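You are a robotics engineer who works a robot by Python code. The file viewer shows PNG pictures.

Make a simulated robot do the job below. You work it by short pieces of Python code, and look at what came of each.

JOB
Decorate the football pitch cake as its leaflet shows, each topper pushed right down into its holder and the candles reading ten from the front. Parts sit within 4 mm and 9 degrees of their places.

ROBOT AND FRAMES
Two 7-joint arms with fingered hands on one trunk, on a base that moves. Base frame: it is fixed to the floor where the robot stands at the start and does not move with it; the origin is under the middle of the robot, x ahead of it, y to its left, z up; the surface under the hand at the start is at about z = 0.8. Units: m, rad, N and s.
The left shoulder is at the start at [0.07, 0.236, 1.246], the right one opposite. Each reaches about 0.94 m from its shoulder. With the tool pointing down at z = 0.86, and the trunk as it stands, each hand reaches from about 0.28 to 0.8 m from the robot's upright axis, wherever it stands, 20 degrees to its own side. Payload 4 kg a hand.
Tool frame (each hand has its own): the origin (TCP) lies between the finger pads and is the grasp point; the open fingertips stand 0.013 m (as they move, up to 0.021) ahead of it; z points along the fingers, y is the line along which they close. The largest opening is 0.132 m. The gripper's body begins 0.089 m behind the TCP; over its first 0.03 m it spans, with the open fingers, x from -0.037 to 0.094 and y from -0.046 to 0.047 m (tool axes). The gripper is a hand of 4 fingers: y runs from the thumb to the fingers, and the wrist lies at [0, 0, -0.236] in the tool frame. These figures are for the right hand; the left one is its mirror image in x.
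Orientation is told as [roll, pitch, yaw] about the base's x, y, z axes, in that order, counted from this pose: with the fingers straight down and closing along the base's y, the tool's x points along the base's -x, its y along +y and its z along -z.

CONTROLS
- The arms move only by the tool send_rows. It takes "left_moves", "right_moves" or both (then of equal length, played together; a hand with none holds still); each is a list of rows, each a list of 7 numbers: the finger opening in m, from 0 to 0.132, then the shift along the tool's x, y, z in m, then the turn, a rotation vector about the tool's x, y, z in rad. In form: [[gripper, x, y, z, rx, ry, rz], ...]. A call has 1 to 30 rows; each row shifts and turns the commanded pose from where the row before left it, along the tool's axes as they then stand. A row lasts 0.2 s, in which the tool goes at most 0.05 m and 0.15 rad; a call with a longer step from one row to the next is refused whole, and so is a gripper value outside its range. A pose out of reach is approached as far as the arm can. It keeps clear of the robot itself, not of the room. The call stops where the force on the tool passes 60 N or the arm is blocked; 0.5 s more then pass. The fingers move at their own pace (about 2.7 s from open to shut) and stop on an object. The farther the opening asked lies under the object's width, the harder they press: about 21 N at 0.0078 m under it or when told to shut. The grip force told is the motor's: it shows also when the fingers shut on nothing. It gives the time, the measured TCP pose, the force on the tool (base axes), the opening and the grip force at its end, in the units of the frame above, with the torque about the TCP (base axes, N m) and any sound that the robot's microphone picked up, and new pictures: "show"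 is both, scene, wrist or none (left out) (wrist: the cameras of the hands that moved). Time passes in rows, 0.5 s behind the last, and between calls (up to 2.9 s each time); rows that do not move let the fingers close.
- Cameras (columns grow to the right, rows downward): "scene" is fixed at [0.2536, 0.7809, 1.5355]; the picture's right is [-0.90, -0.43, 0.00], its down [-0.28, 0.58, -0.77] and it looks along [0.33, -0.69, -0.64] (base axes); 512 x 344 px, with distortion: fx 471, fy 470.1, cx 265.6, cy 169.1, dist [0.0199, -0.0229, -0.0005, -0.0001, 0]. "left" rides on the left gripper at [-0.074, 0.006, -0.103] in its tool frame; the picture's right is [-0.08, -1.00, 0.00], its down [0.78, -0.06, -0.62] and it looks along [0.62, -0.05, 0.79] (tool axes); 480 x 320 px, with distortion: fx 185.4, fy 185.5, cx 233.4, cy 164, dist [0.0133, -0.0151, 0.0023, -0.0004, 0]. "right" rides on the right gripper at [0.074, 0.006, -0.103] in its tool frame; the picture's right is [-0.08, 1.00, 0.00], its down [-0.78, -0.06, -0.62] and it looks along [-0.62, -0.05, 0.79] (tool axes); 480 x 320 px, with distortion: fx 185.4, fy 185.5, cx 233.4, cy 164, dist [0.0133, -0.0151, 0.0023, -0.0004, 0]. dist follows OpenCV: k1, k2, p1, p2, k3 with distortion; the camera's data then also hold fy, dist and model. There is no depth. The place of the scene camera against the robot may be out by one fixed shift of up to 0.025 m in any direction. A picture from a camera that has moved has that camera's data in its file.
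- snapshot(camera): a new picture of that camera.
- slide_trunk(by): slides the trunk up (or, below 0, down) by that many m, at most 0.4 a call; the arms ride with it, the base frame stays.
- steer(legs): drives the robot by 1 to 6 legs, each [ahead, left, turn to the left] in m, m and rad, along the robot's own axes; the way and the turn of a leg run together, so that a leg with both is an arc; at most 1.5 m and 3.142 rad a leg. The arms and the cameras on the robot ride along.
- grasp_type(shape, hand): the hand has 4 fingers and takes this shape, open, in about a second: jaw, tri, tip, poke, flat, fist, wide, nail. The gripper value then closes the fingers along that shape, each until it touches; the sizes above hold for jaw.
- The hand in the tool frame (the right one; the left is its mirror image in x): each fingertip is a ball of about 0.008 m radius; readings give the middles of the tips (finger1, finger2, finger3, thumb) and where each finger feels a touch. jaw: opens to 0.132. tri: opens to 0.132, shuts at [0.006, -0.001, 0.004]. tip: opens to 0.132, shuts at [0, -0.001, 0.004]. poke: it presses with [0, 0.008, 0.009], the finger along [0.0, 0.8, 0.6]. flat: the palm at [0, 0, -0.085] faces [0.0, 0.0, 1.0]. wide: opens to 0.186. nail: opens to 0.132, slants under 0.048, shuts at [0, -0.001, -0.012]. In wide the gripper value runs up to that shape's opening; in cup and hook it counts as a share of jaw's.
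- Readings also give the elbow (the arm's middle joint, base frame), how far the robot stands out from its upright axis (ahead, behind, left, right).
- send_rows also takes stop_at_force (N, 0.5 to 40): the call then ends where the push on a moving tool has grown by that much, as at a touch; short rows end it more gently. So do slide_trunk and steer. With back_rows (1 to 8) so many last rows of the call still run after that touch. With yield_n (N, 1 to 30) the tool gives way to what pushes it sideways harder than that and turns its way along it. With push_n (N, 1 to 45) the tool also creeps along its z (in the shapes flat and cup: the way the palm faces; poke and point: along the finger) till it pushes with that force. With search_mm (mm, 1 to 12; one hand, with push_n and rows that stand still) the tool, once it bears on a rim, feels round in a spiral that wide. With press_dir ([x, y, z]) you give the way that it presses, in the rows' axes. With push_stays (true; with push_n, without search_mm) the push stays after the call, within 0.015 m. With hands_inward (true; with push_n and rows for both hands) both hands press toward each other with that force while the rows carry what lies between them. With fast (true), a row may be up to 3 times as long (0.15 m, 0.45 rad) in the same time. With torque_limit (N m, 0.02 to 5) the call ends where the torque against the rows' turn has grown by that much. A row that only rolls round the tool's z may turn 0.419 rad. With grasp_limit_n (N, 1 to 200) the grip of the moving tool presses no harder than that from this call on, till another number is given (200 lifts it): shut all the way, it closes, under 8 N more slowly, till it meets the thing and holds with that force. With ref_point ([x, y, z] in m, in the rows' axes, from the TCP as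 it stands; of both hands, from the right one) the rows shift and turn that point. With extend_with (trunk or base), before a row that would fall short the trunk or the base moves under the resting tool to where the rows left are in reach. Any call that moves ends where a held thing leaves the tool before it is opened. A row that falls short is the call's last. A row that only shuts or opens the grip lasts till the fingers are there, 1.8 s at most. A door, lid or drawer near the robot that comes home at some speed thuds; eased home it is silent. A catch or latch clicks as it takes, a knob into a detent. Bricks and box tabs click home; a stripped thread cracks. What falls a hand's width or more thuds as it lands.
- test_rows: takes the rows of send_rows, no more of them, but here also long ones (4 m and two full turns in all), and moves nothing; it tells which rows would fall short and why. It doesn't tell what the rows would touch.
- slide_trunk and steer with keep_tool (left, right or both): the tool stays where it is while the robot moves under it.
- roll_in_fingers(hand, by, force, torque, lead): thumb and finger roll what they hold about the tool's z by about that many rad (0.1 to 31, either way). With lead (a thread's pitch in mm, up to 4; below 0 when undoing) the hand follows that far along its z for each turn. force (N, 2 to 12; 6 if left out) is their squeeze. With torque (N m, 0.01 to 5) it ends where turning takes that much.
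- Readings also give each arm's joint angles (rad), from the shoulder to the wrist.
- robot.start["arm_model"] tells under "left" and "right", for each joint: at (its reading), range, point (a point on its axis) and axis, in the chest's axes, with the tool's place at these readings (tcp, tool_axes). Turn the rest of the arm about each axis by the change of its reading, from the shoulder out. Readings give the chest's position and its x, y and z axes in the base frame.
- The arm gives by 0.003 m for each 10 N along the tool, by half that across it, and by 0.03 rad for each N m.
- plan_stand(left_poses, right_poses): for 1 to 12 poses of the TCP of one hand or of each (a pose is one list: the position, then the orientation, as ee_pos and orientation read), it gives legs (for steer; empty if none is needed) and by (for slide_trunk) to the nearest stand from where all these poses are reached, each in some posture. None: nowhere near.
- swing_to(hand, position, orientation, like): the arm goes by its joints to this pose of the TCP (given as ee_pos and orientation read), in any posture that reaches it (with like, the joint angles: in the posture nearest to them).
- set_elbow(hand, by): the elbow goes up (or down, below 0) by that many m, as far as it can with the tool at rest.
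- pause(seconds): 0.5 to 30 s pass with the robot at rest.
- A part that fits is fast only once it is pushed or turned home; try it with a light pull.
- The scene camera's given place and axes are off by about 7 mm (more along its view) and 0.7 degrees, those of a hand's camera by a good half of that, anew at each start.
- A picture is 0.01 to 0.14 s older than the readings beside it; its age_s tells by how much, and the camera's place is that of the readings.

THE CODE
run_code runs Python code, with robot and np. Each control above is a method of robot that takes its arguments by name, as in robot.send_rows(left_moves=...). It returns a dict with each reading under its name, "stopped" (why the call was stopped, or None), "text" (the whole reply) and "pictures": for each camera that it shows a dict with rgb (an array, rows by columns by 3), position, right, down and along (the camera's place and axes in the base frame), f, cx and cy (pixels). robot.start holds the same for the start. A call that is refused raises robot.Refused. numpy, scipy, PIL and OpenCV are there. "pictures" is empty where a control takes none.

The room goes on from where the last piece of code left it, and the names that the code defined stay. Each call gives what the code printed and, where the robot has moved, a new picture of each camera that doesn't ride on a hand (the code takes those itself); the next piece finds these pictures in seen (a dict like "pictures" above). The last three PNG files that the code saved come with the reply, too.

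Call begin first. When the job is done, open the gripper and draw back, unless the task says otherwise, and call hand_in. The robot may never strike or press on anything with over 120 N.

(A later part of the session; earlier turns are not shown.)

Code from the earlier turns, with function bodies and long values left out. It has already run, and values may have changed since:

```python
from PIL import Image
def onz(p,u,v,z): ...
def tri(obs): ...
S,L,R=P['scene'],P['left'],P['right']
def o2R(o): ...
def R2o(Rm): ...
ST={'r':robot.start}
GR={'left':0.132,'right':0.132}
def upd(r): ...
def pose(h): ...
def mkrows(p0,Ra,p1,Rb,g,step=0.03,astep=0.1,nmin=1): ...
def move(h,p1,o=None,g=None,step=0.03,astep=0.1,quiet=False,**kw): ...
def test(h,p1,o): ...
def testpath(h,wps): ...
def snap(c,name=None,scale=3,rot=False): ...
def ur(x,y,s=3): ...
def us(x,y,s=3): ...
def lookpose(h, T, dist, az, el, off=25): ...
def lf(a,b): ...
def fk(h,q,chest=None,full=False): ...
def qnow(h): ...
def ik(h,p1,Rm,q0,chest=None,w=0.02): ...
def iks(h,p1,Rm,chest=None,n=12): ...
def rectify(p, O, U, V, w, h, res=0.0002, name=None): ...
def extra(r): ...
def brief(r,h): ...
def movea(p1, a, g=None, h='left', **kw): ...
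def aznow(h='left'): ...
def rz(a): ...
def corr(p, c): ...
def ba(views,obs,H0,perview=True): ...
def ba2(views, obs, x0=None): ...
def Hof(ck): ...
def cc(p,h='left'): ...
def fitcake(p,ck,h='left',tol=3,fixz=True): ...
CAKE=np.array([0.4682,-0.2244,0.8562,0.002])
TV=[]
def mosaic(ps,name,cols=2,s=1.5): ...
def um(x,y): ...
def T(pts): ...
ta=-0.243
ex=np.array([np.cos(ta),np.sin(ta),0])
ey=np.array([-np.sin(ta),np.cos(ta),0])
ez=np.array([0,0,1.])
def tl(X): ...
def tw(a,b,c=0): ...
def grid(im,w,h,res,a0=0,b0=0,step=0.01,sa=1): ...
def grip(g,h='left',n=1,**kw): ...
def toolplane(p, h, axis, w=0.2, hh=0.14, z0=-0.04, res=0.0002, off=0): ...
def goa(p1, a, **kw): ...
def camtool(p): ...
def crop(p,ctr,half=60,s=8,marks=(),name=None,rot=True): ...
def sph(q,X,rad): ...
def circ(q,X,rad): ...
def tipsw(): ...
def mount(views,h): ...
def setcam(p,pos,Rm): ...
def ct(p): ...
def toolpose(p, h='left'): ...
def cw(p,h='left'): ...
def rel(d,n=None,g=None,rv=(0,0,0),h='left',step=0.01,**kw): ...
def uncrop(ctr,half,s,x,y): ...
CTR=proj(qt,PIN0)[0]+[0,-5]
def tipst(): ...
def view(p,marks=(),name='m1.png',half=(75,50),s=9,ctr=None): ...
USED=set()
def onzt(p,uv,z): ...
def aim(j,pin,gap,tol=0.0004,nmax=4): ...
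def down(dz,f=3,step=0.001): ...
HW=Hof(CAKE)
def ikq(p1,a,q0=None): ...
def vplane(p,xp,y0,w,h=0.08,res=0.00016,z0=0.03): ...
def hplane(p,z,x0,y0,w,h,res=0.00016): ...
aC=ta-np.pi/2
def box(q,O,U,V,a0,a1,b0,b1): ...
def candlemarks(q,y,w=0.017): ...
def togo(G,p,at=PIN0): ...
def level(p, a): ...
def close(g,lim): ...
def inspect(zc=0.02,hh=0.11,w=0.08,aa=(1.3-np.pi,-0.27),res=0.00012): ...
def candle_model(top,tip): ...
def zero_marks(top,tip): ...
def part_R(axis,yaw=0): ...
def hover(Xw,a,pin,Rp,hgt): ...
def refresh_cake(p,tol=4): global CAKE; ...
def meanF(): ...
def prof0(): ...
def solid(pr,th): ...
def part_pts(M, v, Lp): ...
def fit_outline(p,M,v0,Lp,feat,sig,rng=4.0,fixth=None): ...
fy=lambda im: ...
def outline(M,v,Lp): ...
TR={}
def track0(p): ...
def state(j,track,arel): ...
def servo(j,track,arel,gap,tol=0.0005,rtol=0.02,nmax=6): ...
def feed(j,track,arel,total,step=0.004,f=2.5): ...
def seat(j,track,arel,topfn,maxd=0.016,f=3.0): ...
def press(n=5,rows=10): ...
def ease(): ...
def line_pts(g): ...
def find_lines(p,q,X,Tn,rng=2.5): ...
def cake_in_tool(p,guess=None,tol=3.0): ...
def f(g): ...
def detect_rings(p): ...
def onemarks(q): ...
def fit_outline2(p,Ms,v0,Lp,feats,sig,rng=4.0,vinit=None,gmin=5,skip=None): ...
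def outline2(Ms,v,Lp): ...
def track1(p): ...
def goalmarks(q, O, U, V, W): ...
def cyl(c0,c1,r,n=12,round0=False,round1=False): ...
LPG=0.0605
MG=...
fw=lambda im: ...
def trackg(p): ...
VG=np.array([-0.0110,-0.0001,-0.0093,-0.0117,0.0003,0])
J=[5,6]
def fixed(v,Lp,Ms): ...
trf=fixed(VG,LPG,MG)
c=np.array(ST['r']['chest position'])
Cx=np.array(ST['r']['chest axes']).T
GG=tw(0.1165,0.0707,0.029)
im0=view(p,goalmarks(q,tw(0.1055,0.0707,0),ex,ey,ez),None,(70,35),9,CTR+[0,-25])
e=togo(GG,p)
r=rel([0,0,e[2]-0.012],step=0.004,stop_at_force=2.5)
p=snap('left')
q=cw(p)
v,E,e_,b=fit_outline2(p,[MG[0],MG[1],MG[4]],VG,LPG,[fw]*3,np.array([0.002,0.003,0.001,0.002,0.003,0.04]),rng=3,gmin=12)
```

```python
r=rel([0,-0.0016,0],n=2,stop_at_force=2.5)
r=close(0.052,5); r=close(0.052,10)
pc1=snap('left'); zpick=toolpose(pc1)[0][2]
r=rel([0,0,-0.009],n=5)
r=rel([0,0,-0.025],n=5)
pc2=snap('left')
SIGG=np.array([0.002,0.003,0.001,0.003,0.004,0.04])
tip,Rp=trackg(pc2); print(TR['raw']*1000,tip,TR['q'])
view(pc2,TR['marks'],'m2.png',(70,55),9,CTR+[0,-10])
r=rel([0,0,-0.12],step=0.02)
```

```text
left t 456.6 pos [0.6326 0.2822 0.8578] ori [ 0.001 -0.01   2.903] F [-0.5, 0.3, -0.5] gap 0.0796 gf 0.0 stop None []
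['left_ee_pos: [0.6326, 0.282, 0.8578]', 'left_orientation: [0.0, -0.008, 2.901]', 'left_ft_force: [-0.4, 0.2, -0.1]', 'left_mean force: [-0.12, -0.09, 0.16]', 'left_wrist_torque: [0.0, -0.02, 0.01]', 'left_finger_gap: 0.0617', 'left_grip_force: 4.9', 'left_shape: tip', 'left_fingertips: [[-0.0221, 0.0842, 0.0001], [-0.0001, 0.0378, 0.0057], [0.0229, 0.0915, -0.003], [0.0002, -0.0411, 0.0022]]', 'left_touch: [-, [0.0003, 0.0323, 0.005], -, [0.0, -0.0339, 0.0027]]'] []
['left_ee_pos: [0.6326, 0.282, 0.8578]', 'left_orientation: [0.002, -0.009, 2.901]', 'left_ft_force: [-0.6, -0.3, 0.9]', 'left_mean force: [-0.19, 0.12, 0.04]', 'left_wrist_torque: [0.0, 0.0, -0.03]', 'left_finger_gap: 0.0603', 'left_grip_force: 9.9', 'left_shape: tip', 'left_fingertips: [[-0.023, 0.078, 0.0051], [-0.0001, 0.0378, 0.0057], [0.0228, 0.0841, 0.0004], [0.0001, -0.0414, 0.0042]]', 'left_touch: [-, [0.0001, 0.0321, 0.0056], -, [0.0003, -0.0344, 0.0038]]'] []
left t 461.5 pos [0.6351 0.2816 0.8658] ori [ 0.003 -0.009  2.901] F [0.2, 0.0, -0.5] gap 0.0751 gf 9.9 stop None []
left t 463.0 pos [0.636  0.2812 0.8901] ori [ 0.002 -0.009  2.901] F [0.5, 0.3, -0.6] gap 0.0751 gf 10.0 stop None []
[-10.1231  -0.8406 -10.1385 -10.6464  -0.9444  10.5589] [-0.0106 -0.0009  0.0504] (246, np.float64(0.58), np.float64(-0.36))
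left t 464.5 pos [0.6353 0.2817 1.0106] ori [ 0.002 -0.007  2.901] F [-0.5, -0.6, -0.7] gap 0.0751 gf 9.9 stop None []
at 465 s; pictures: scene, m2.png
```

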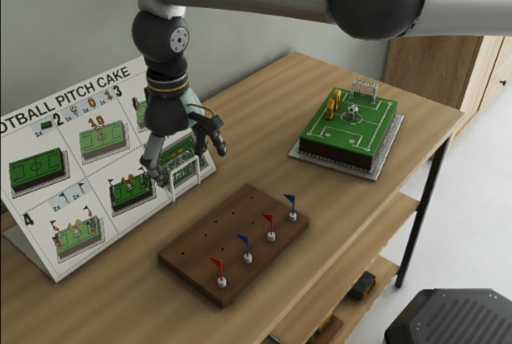

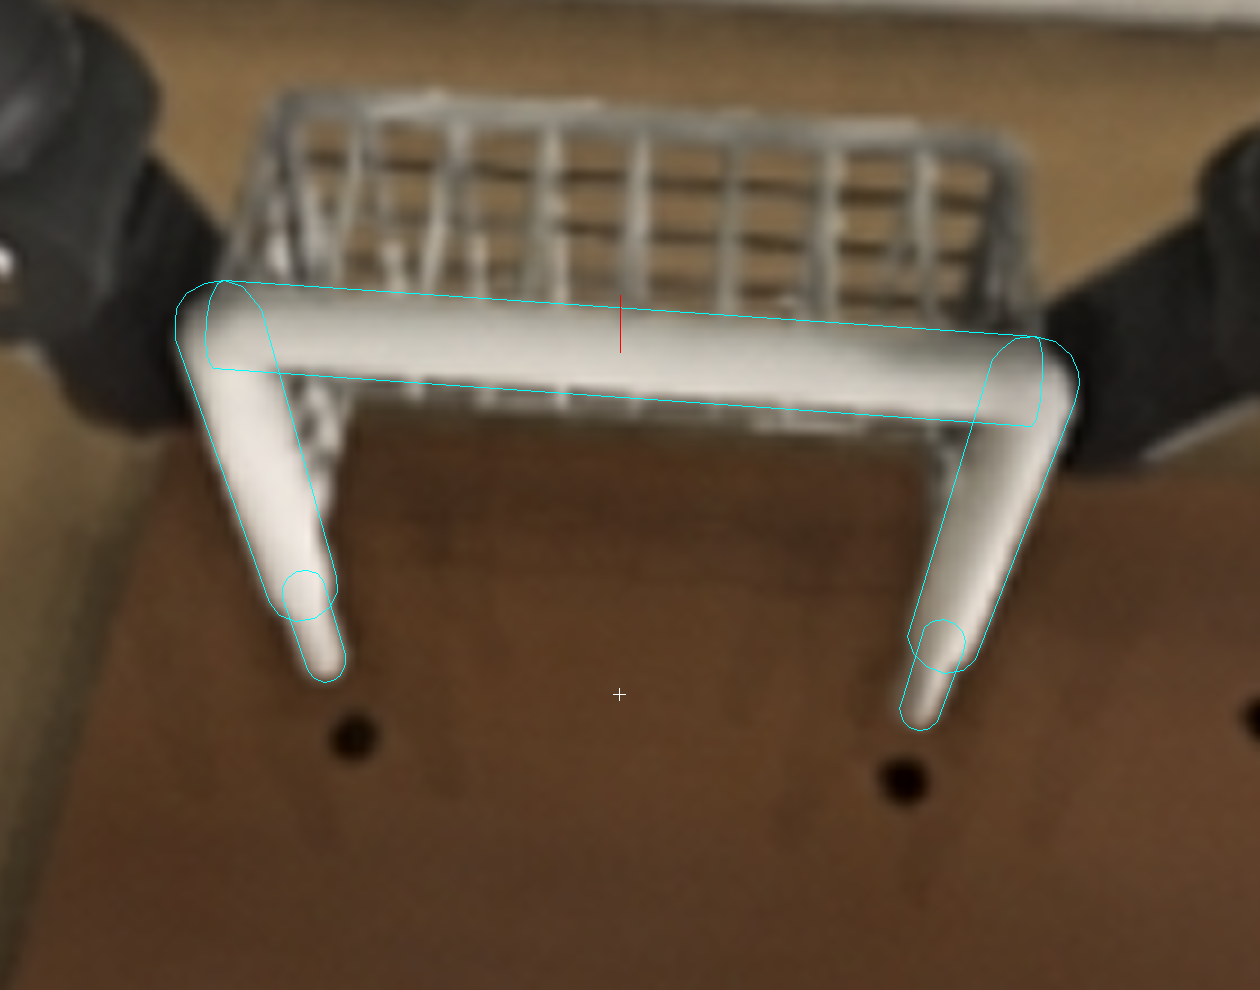

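```python
r=upd(robot.pause(seconds=2)); print([l for l in r['text'].split('\n') if l.startswith('left_')])
p=snap('left','left.png',2,True); tip,Rp=trackg(p); print(TR['raw']*1000,tip,TR['q'])
```

```text
['left_ee_pos: [0.6347, 0.2832, 1.0103]', 'left_orientation: [0.002, -0.009, 2.901]', 'left_ft_force: [0.0, -0.5, -0.1]', 'left_mean force: [-0.17, 0.23, -0.07]', 'left_wrist_torque: [-0.04, -0.02, -0.04]', 'left_finger_gap: 0.0751', 'left_grip_force: 9.8', 'left_shape: tip', 'left_fingertips: [[-0.023, 0.078, 0.0051], [-0.0001, 0.0378, 0.0057], [0.023, 0.0782, 0.0035], [0.0001, -0.0414, 0.0042]]', 'left_touch: [-, [0.0003, 0.0317, 0.0048], -, [-0.0007, -0.0339, 0.0039]]', 'left_joint angles: [1.93, 1.136, -2.128, 1.061, -1.45, 0.243, -0.009]', 'left_elbow: [0.3483, 0.2906, 1.3526]']
[ -9.9937  -0.4313  -8.0705 -10.8625  -0.5028 -25.4233] [-0.0109 -0.0005  0.0524] (215, np.float64(0.69), np.float64(-0.47))
at 467 s; pictures: scene, left.png
```

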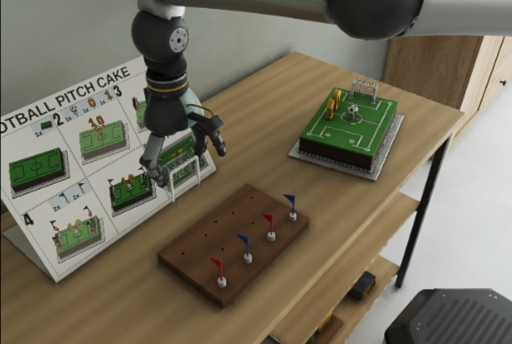

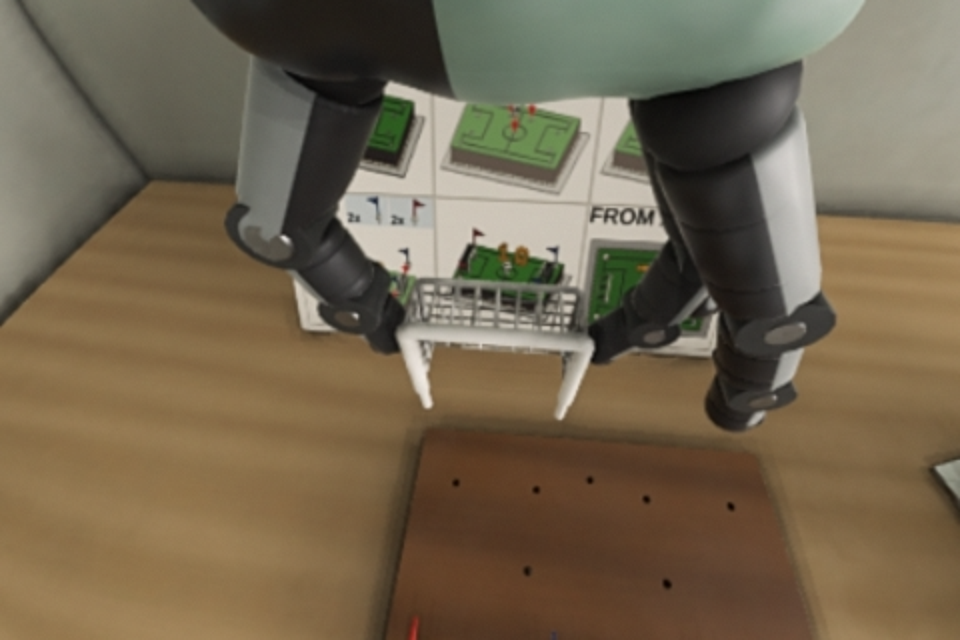

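```python
r=goa([0.5,0.08,1.03],0.3)
r=upd(robot.steer(legs=[[0.0,-0.11,0]])); print(r['robot x, y, heading'],r['stopped'],extra(r),r['left_ee_pos'],r['right_ee_pos'])
aL=CAKE[3]+np.pi/2; J=[3,4]
VG=np.array([-0.0101,-0.0008,-0.0100,-0.0106,-0.0009,0.005]); X_,tip,Rp=part_pts(MG[0],VG,LPG)
r=goa([0.468,-0.115,1.01],1.2); print(qnow('left'))
Rw=o2R([0,0,aL+np.pi])@Rp.T; print(test('left',HW[J].mean(0)+[0,0,0.04]-Rw@tip,Rw)[:200])
```

```text
[-0.0845, -0.2423, -0.338] None [] [0.4656, -0.0254, 1.0302] [0.2954, -0.663, 1.0899]
[ 1.998  0.956 -2.079  1.986 -1.332  0.155  2.525]
every row is in reach
left fingertips at the last pose, as now bent (base frame): [[0.547, -0.14, 0.942], [0.507, -0.118, 0.941], [0.547, -0.094, 0.943], [0.428, -0.118, 0.942]]
at 474 s; pictures: scene
```

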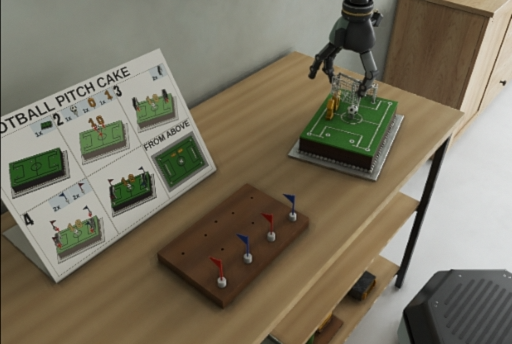

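```python
r=hover(HW[J].mean(0),aL,tip,Rp,0.04); print(qnow('left'))
p=snap('left'); ck=refresh_cake(p)
SIGG=np.array([0.001,0.002,0.0005,0.002,0.003,0.03])
p,s=state(J,trackg,np.pi/2); print(TR['raw']*1000,TR['q'])
view(p,TR['marks'],'m1.png',(70,55),9,CTR+[0,-15]);
```

```text
left t 474.7 pos [ 0.4698 -0.118   0.9466] ori [ 0.     0.004 -1.561] F [0.5, -1.2, -0.6] gap 0.0751 gf 10.3 stop None []
[ 1.847  0.923 -2.1    1.932 -1.229  0.044  2.889]
holes [3, 4, 7, 8] lines 77 rms 0.14 dv [ 0.1 -0.2 -0.3]cake [ 0.468  -0.2243  0.8565  0.0034] vs [ 0.4682 -0.2244  0.8562  0.002 ]
holes [3, 4, 7, 8] lines 77 rms 0.14 dv [ 0.1 -0.2 -0.3]  tip [-11.2  -1.3  51. ] height 38.9 lateral [0.28 0.73] rot err [-0.009  0.021  0.004]
[ -9.6132  -0.8912  -9.4872 -11.205   -1.3462   1.6932] (216, np.float64(0.59), np.float64(-0.34))
at 475 s; pictures: scene, m1.png
```

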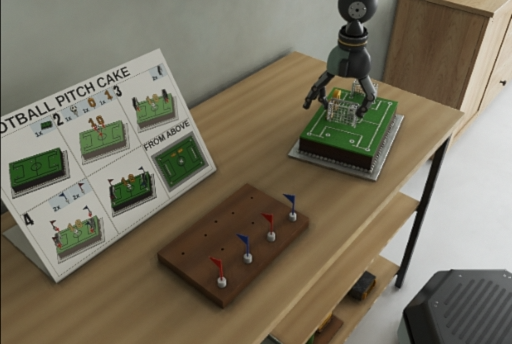

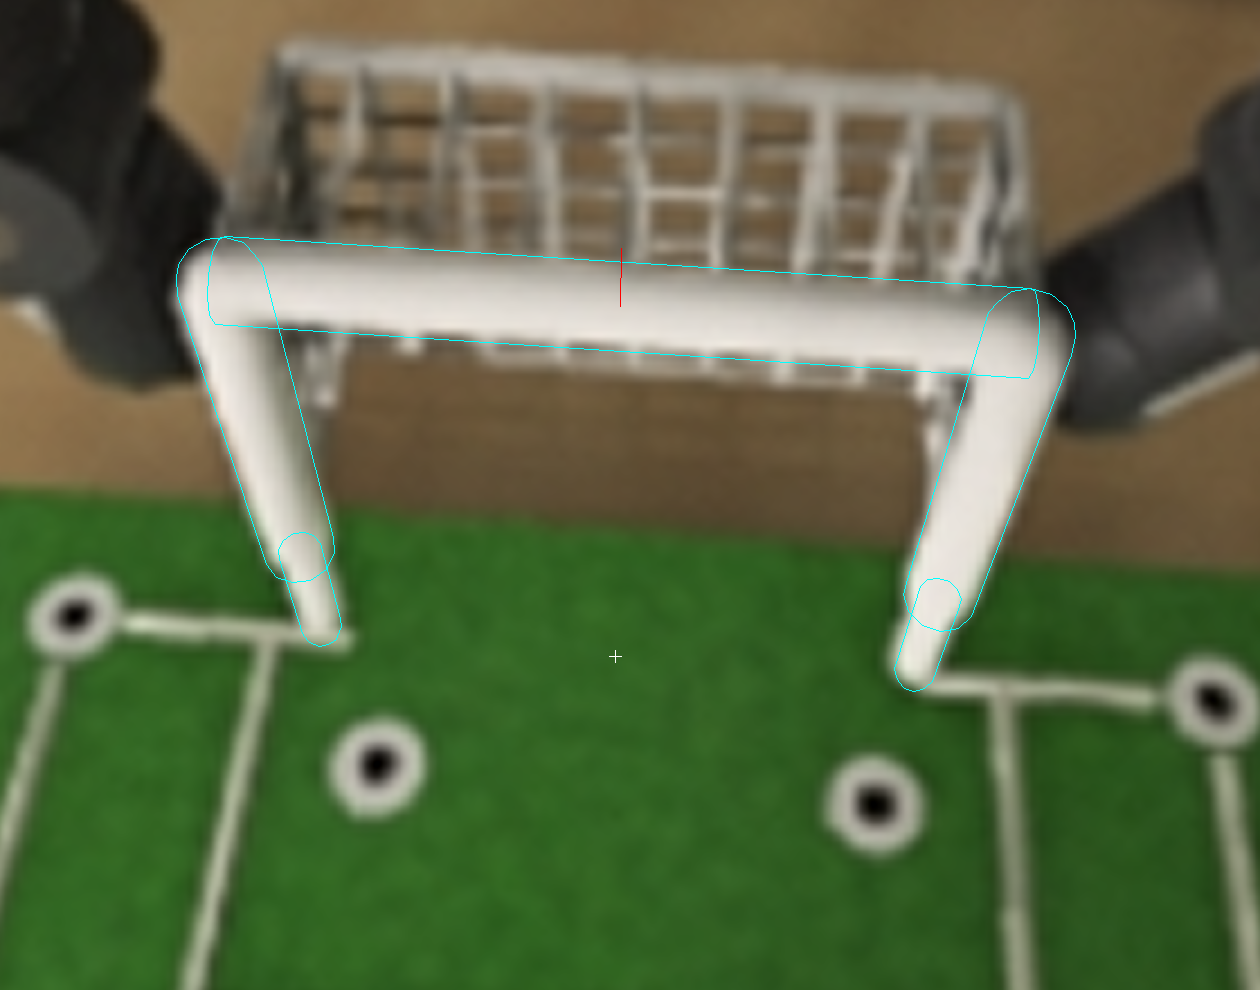

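```python
VG=np.array([-0.0099,-0.0009,-0.0094,-0.0107,-0.0012,0.005]); trf=fixed(VG,LPG,MG)
p,ok=servo(J,trf,np.pi/2,0.012,rtol=0.012); print(ok)
p,ok=servo(J,trf,np.pi/2,0.004,rtol=0.014); print(ok)
im0=view(p,TR['marks'],None,(50,30),12,CTR+[0,-25])
if ok: p=feed(J,trf,np.pi/2,0.012)
Image.fromarray(np.vstack([im0,view(p,[],None,(50,30),12,CTR+[0,-25])])).save('m1.png')
```

```text
holes [3, 4, 7, 8] lines 77 rms 0.14 dv [ 0.1 -0.2 -0.3]  tip [-10.7  -1.2  51.1] height 38.7 lateral [-0.23  0.58] rot err [-0.006  0.008  0.001]
holes [3, 4, 7, 8] lines 75 rms 0.15 dv [-0.3 -0.1 -0.3]  tip [-10.7  -1.2  51.1] height 12.0 lateral [-0.96 -0.35] rot err [-0.006  0.009  0.002]
holes [3, 4, 7, 8] lines 77 rms 0.16 dv [-0.5 -0.5 -0.7]  tip [-10.7  -1.2  51.1] height 11.8 lateral [0.57 0.04] rot err [-0.007  0.009  0.002]
holes [3, 4, 7, 8] lines 77 rms 0.15 dv [-0.6 -0.3 -0.1]  tip [-10.7  -1.2  51.1] height 11.8 lateral [0.39 0.61] rot err [-0.002 -0.004  0.   ]
holes [3, 4, 7, 8] lines 77 rms 0.17 dv [ 0.5  0.7 -1.1]  tip [-10.7  -1.2  51.1] height 12.5 lateral [ 0.15 -0.08] rot err [-0.001 -0.004  0.001]
True
holes [3, 4, 7, 8] lines 77 rms 0.17 dv [ 0.5  0.7 -1.1]  tip [-10.7  -1.2  51.1] height 12.5 lateral [ 0.15 -0.09] rot err [-0.001 -0.004  0.001]
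holes [4, 7, 8] lines 77 rms 0.16 dv [-0.3  0.4 -0.7]  tip [-10.7  -1.2  51.1] height 4.2 lateral [ 0.45 -0.84] rot err [-0.003 -0.004  0.002]
holes [4, 7, 8] lines 75 rms 0.15 dv [-0.8 -0.3 -0.6]  tip [-10.7  -1.2  51.1] height 3.1 lateral [-0.57 -0.05] rot err [-0.003 -0.003  0.002]
holes [4, 7, 8] lines 77 rms 0.16 dv [-0.2 -0.6 -1.1]  tip [-10.7  -1.2  51.1] height 4.1 lateral [-0.33  0.4 ] rot err [-0.003 -0.004  0.001]
holes [4, 7, 8] lines 77 rms 0.15 dv [-0.9 -0.2 -0.5]  tip [-10.7  -1.2  51.1] height 4.0 lateral [-0.27  0.09] rot err [-0.002 -0.004  0.001]
True
holes [4, 7, 8] lines 77 rms 0.15 dv [-0.9 -0.2 -0.5]  tip [-10.7  -1.2  51.1] height 4.0 lateral [-0.27  0.09] rot err [-0.002 -0.004  0.001]
  z 0.9084 F [ 0.19  0.15 -0.62] gap 0.0751  []
holes [7, 8] lines 76 rms 0.15 dv [ 0.3 -0.7 -1.3]  tip [-10.7  -1.2  51.1] height -0.3 lateral [-0.39 -0.23] rot err [-0.003 -0.004  0.001]
  z 0.9033 F [-0.06  0.51 -0.25] gap 0.0751  []
holes [7, 8] lines 77 rms 0.15 dv [ 0.5 -0.1  0.3]  tip [-10.7  -1.2  51.1] height -3.9 lateral [ 0.83 -0.36] rot err [-0.004 -0.004  0.001]
  z 0.8987 F [ 0.05  0.11 -0.01] gap 0.0751  []
holes [7, 8] lines 76 rms 0.15 dv [-1.  -0.9 -0.5]  tip [-10.7  -1.2  51.1] height -8.5 lateral [-0.11 -0.24] rot err [-0.005 -0.004  0.001]
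at 487 s; pictures: scene, m1.png
```

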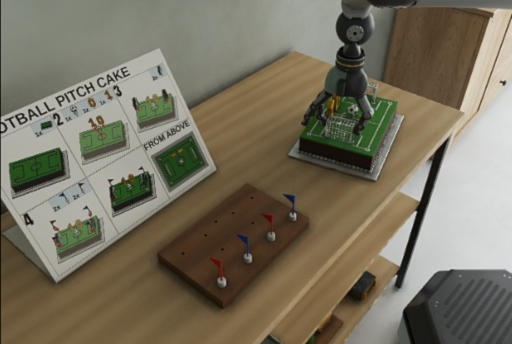

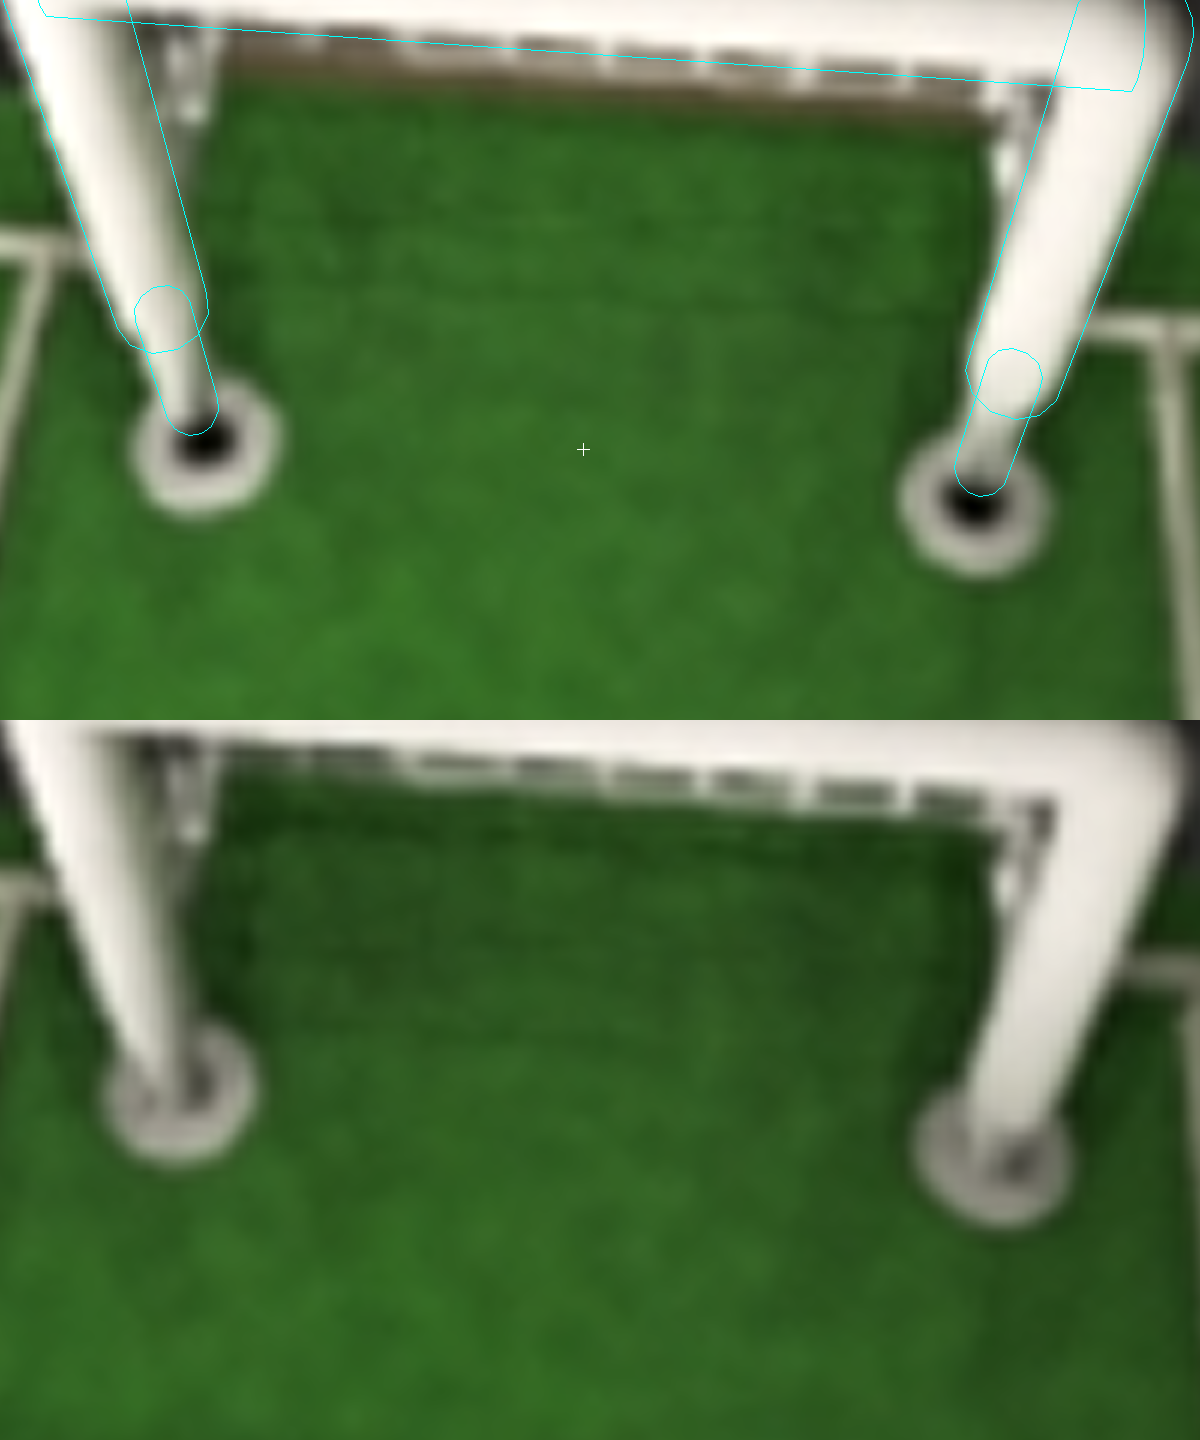

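```python
p=seat(J,trf,np.pi/2,lambda:TR['v'][:3])
p,s=state(J,trf,np.pi/2)
def touches(r): return [l for l in r['text'].split('\n') if l.startswith('left_touch')]
if s[2]<-0.0165:
    press(5); p,s=state(J,trf,np.pi/2); ease()
    im0=view(p,TR['marks'],'m1.png',(70,55),9,CTR+[0,-15])
    r=grip(0.084,n=3); brief(r,'left'); print(r['left_fingertips'],touches(r))
    if not touches(r):
        r=rel([0,0,-0.06],step=0.01); USED.update(J)
p=snap('left','left.png',2,True)
```

```text
holes [7, 8] lines 76 rms 0.15 dv [-1.  -0.9 -0.5]  tip [-10.7  -1.2  51.1] height -8.5 lateral [-0.12 -0.23] rot err [-0.005 -0.004  0.001]
    top off [ 0.1  -0.52]
  z 0.8968 F [0.35 0.26 0.07] gap 0.0751  []
holes [7, 8] lines 75 rms 0.13 dv [-0.3 -0.6 -0.7]  tip [-10.7  -1.2  51.1] height -10.9 lateral [-1.14  0.39] rot err [-0.005 -0.003  0.002]
    top off [-0.94  0.1 ]
  z 0.8934 F [ 0.03 -0.11  0.14] gap 0.0751  []
holes [7, 8] lines 75 rms 0.17 dv [-0.3 -0.1 -0.4]  tip [-10.7  -1.2  51.1] height -13.9 lateral [0.09 0.24] rot err [-0.004 -0.004  0.001]
    top off [0.33 0.01]
  z 0.8912 F [ 0.86 -0.01 -0.31] gap 0.0751  []
holes [7, 8] lines 74 rms 0.18 dv [-0.3 -0.2 -0.5]  tip [-10.7  -1.2  51.1] height -17.1 lateral [-0.15  0.62] rot err [-0.001 -0.003  0.001]
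    top off [0.04 0.57]
  z 0.8887 F [0.52 0.56 1.59] gap 0.0751 STOP []
holes [7, 8] lines 74 rms 0.18 dv [-0.2  0.1  0.1]  tip [-10.7  -1.2  51.1] height -18.4 lateral [0.36 0.36] rot err [-0.002 -0.004  0.003]
    top off [0.58 0.24]
holes [7, 8] lines 74 rms 0.18 dv [-0.2  0.1  0.1]  tip [-10.7  -1.2  51.1] height -18.4 lateral [0.36 0.35] rot err [-0.002 -0.004  0.003]
press: dz -0.8 [-0.39, 1.13, 4.26] 0.0751 []
holes [7] lines 73 rms 0.16 dv [-1.  -0.4  0.3]  tip [-10.7  -1.2  51.1] height -19.2 lateral [0.35 0.19] rot err [-0.    -0.005  0.   ]
ease [-1.04  1.72  4.83]
ease [0.01 0.79 1.38]
left t 499.4 pos [ 0.4685 -0.1206  0.888 ] ori [ 0.004  0.017 -1.563] F [0.3, 1.2, -0.2] gap 0.0842 gf 0.0 stop None []
[[-0.0228, 0.099, -0.0092], [-0.0003, 0.0495, 0.0048], [0.0226, 0.1005, -0.0098], [-0.0005, -0.053, 0.0031]] []
left t 501.0 pos [ 0.4688 -0.1205  0.9487] ori [ 0.006  0.015 -1.563] F [-0.5, -0.3, 0.1] gap 0.0833 gf 0.1 stop None []
at 501 s; pictures: scene, m1.png, left.png
```

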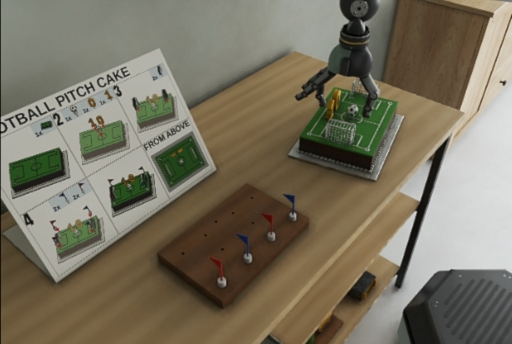

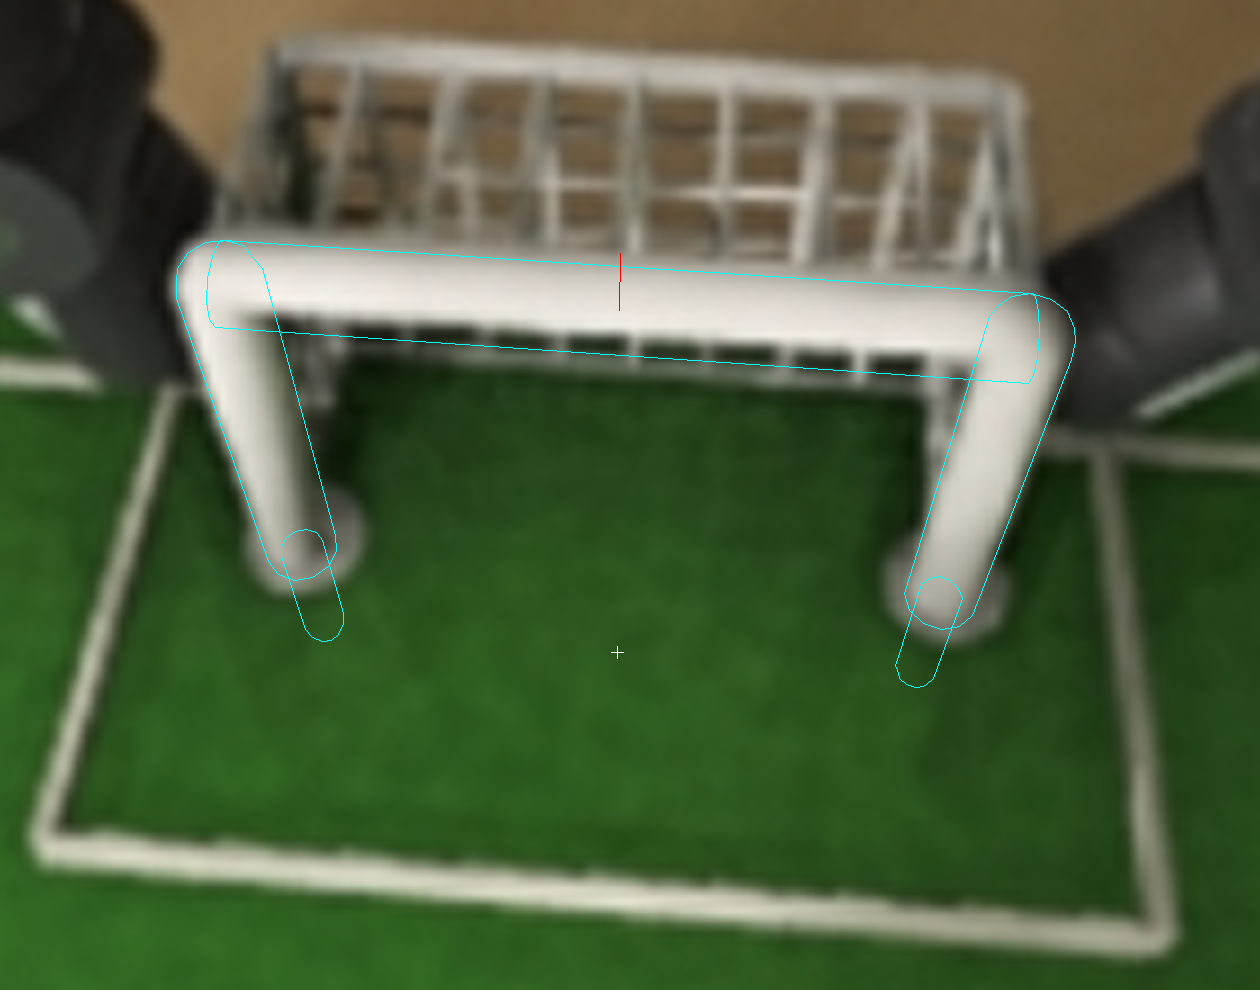

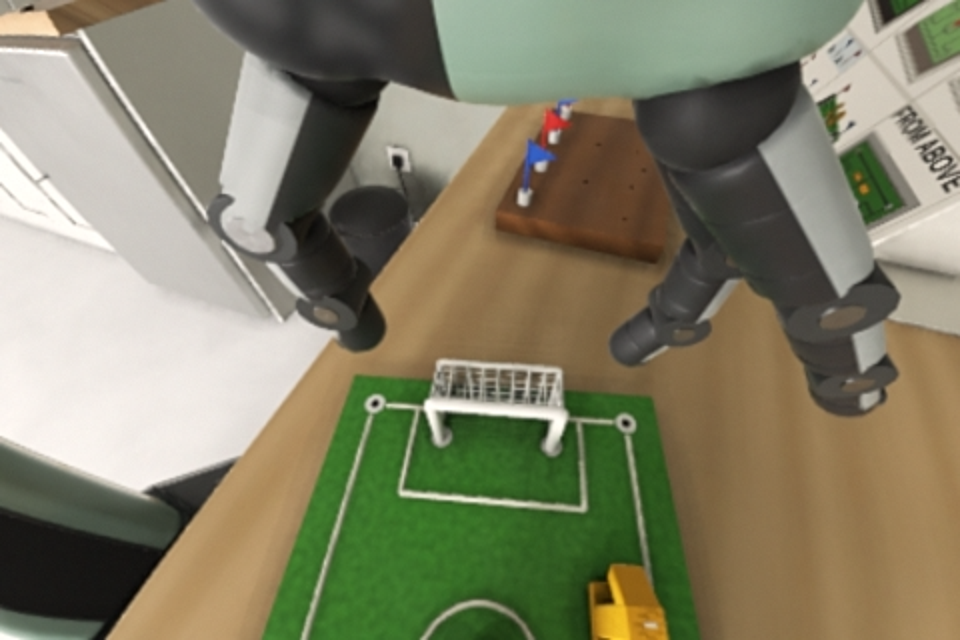

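```python
r=rel([0,0,-0.07],step=0.02)
r=goa([0.47,-0.03,1.03],0.0)
r=upd(robot.steer(legs=[[0.0,0.06,0]])); print(r['robot x, y, heading'],r['stopped'],extra(r))
FY={'b1':-0.1042,'r1':-0.0347,'b2':0.035,'r2':0.1046}
r=grip(0.074,n=2)
r=goa(tw(0,FY['b1']-0.05,0.14),aC); r=goa(tw(0,FY['b1']+0.03,0.11),aC); pA=snap('left')
r=goa(tw(0,FY['b1'],0.10),aC); pB=snap('left')
def xplane(p,y,w=0.07,h=0.09,res=0.00013,x0=0.01,z0=0.035):
    return grid(rectify(cw(p),tw(x0,y,z0),-ex,ez,w,h,res),w,h,res,x0,z0,sa=-1)
Image.fromarray(np.hstack([xplane(pA,FY['b1']),xplane(pB,FY['b1']),xplane(TV[6],FY['r2'])])).save('m1.png')
```

```text
left t 502.3 pos [ 0.4682 -0.123   1.0166] ori [ 0.004  0.015 -1.563] F [0.4, -0.5, 0.9] gap 0.0833 gf 0.0 stop None []
[-0.0692, -0.1847, -0.337] None []
at 515 s; pictures: scene, m1.png
```

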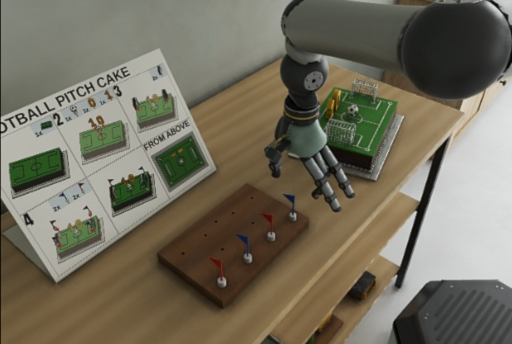

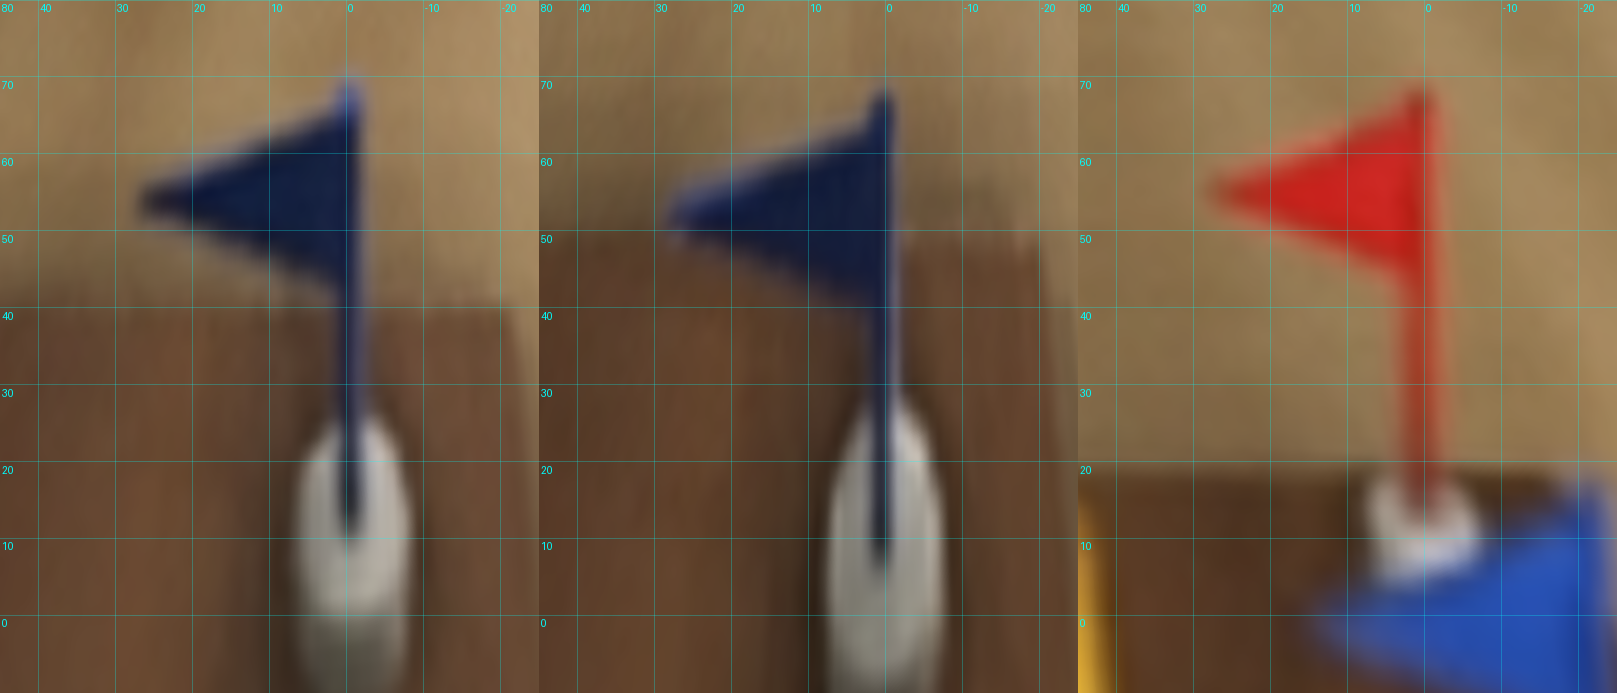

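```python
LPF=0.085
MF=[cyl([0,0,0.054],[0,0,0.067],0.007,16),cyl([0,0,0.067],[0,0,LPF-0.002],0.002,round1=True),cyl([0,0,0.0],[0,0,0.054],0.002),
    np.array([[s*0.0005,y,z] for s in(-1,1) for y,z in[(0,0.001),(-0.028,0.013),(0,0.025)]])]
fblue=lambda im: im[...,2]-0.5*im[...,0]-0.5*im[...,1]
fred=lambda im: im[...,0]-0.6*im[...,1]-0.6*im[...,2]
RF=part_R([0,-0.05,1]); GRIPF=np.array([0,-0.001,0.004])
def flagpose(Xb,a,h):
    # tool pose whose pinch centre is h above the foot point Xb
    Rw=o2R([0,0,a+np.pi])@RF.T; return Xb+[0,0,h]-Rw@GRIPF,Rw
ZT=0.8237
def flag_v(p,Xb):
    t,Rt=toolpose(p); top=Rt.T@(Xb+[0,0,0.067]-t); tip=Rt.T@(Xb-[0,0,0.018]-t); d=Rt.T@ex
    return np.r_[top,tip[:2],np.arctan2(d[0],-d[1])]
def fit_standing(p,Xb,fc):
    v0=flag_v(p,Xb)
    v,E,e,b=fit_outline2(p,[MF[0],MF[2],MF[3]],v0,LPF,[fw,fc,fc],np.array([0.002,0.002,0.0006,0.002,0.002,0.1]),rng=3.5)
    X,tip,Rp=part_pts(MF[0],v,LPF); foot=v[:3]+Rp[:,2]*0.067; c=v[:3]+Rp[:,2]*0.0565
    print('shift from prior',np.round((v-v0)*1000,1),'grip point',np.round(c*1000,1),'yaw %.3f'%v[5],len(E),round(e,2))
    return v,c
def approach_flag(key):
    Xb=tw(0,FY[key]); Xb[2]=ZT; fc=fblue if key[0]=='b' else fred
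    r=move('left',*flagpose(Xb,aC,0.10),quiet=True); 
    r=move('left',*flagpose(Xb,aC,0.075),quiet=True,step=0.01)
    p=snap('left'); t,Rt=toolpose(p); e=Rt.T@(Xb+[0,0,0.027]-t)-GRIPF
    r=rel(e,step=0.005,stop_at_force=2.5)
    p=snap('left'); v,c=fit_standing(p,Xb,fc)
    return Xb,fc,p,v,c
Xb,fc,p,v,c=approach_flag('b1')
view(p,outline2([MF[0],MF[2],MF[3]],v,LPF),'m1.png',(75,65),8,CTR+[0,15]);
```

```text
left t 519.9 pos [0.4773 0.142  0.8548] ori [ 0.055 -0.003  1.332] F [-0.5, -0.4, -1.2] gap 0.0752 gf 0.1 stop None []
shift from prior [-2.   0.7 -2.1 -1.   1.9 21.9] grip point [-0.9 -1.2 17.9] yaw 0.025 160 0.3
at 520 s; pictures: scene, m1.png
```

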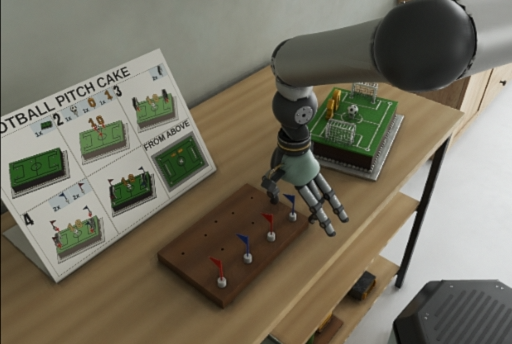

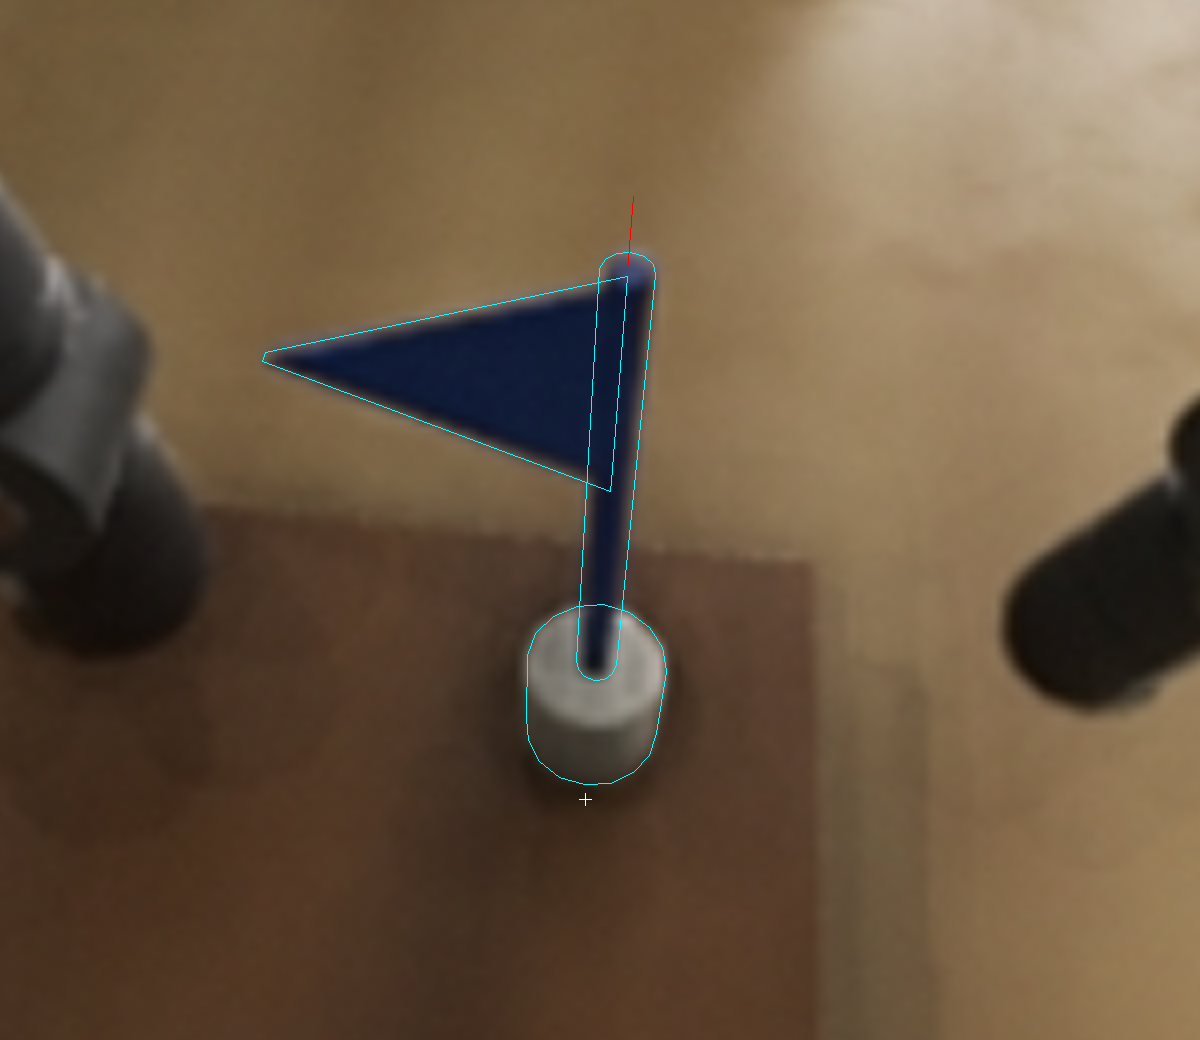

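```python
def fit_standing(p,Xb,fc):
    v0=flag_v(p,Xb)
    v,E,e,b=fit_outline2(p,[MF[0],MF[2],MF[3]],v0,LPF,[fw,fc,fc],np.array([0.002,0.002,0.00005,0.002,0.002,0.1]),rng=3.5)
    X,tip,Rp=part_pts(MF[0],v,LPF); foot=v[:3]+Rp[:,2]*0.067; c=v[:3]+Rp[:,2]*0.0565
    print('shift from prior',np.round((v-v0)*1000,1),'grip point',np.round(c*1000,1),'yaw %.3f'%v[5],len(E),round(e,2))
    return v,c
v,c=fit_standing(p,Xb,fc)
r=grip(0.026,n=3); print(r['left_fingertips'])
dn=pose('left')[1].T@np.array([0,0,-1.])
e=c-GRIPF; lat=e-dn*(e@dn); print(lat,e@dn)
r=rel(lat+dn*0.010,step=0.003,stop_at_force=2)
for i in range(6):
    r=rel(dn*0.002,n=2,stop_at_force=1.8); F=meanF(); p=snap('left'); t,Rt=toolpose(p); print(F,touches(ST['r']),'pinch height',((t+Rt@GRIPF)[2]-ZT)*1000)
    if r['stopped'] or F[2]>1: break
v,c=fit_standing(p,Xb,fc)
view(p,outline2([MF[0],MF[2],MF[3]],v,LPF),'m1.png',(75,65),8,CTR+[0,25]);
```

```text
shift from prior [ 0.1  0.6 -0.  -0.1  1.8 20.6] grip point [ 0.4 -1.3 20.1] yaw 0.024 162 0.33
[[-0.0233, 0.0973, -0.0074], [-0.0002, 0.0204, 0.0053], [0.023, 0.1023, -0.0115], [-0.0006, -0.0218, 0.0031]]
[0.0003 0.0006 0.    ] 0.01605321894458336
left t 525.5 pos [0.4763 0.1421 0.8432] ori [ 0.055 -0.004  1.333] F [-0.2, 1.0, -1.4] gap 0.0258 gf 0.1 stop None []
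left t 528.6 pos [0.4772 0.1422 0.8406] ori [ 0.055 -0.004  1.333] F [-0.5, -0.1, -1.3] gap 0.0261 gf 0.0 stop None []
[ 0.09 -0.02  0.07] [] pinch height 13.406968755409476
left t 530.3 pos [0.4783 0.1425 0.84  ] ori [ 0.051 -0.002  1.331] F [0.3, -0.1, 1.4] gap 0.0263 gf 0.1 stop stopped in row 2 (left hand): the force on the tool changed by as much as was asked; the commanded pose now lies on the row's line, as far along as the tool got ["stopped in row 2 (left hand): the force on the tool changed by as much as was asked; the commanded pose now lies on the row's line, as far along as the tool got"]
[ 0.38  0.26 -0.05] [] pinch height 12.45694087149185
shift from prior [ 0.3 -0.8 -0.  -0.4 -0.2 77. ] grip point [ 1.1 -2.   5.9] yaw 0.080 177 0.36
at 531 s; pictures: scene, m1.png
```

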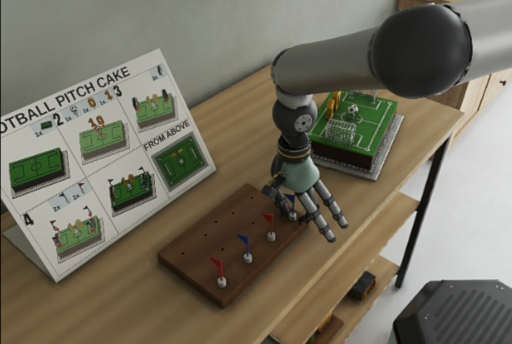

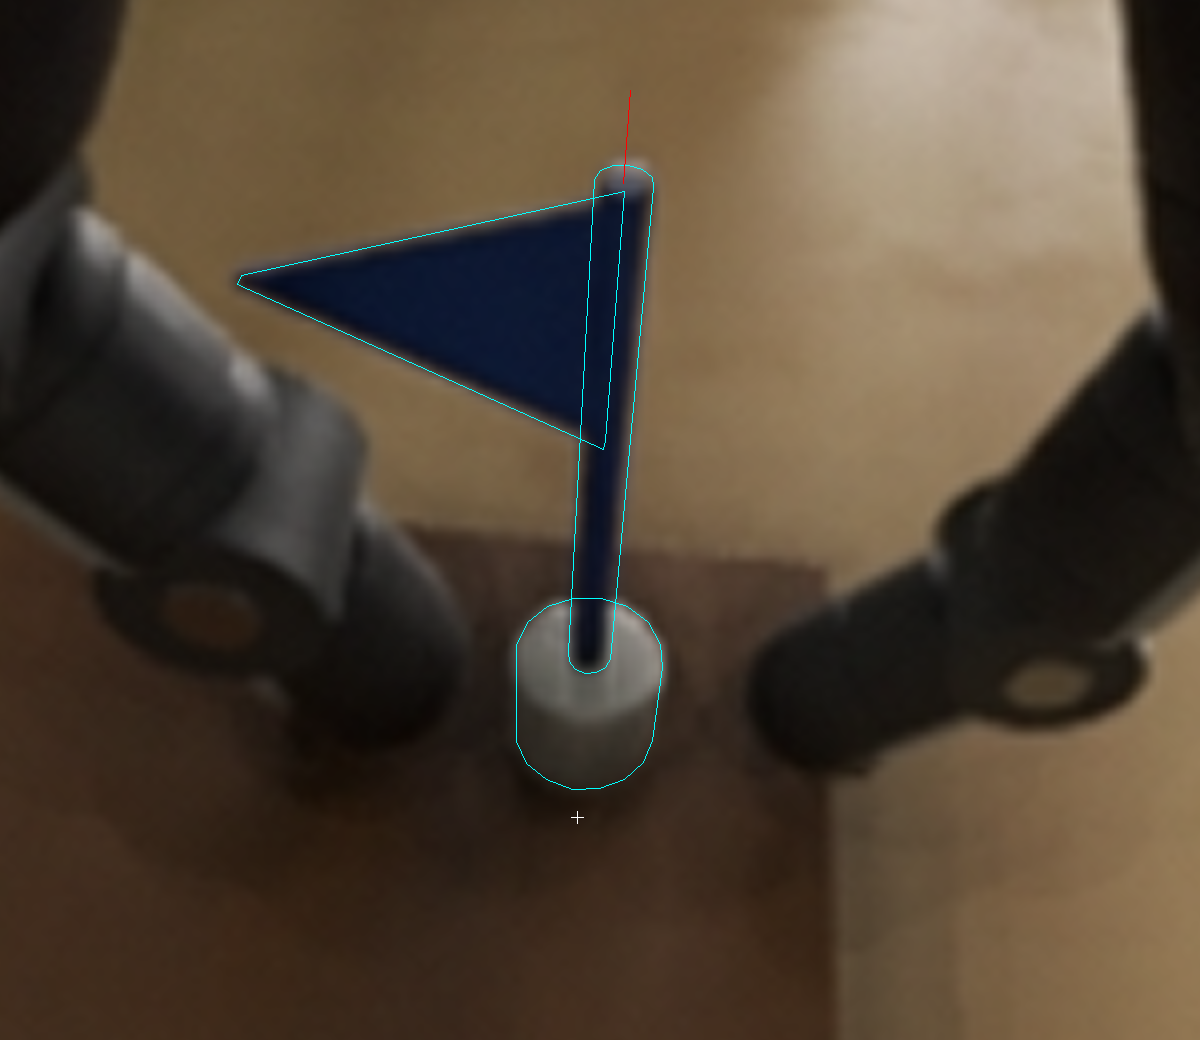

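```python
for i in range(5):
    r=upd(robot.send_rows(left_moves=[[GR['left']]+[float(x) for x in dn*0.0005]+[0,0,0]]*2,stop_at_force=4)); F=meanF(); p=snap('left'); t,Rt=toolpose(p); print(r['stopped'],F,touches(ST['r']),'pinch height',((t+Rt@GRIPF)[2]-ZT)*1000,ST['r']['left_fingertips'][1],ST['r']['left_fingertips'][3])
    if r['stopped'] or F[2]>0.8 or touches(ST['r']): break
```

```text
None [ 0.06 -0.08  2.51] ['left_touch: [-, -, -, [0.0009, -0.0256, 0.0147]]'] pinch height 12.207454448039169 [0.0, 0.0205, 0.0051] [-0.0006, -0.0215, 0.0038]
at 532 s; pictures: scene
```

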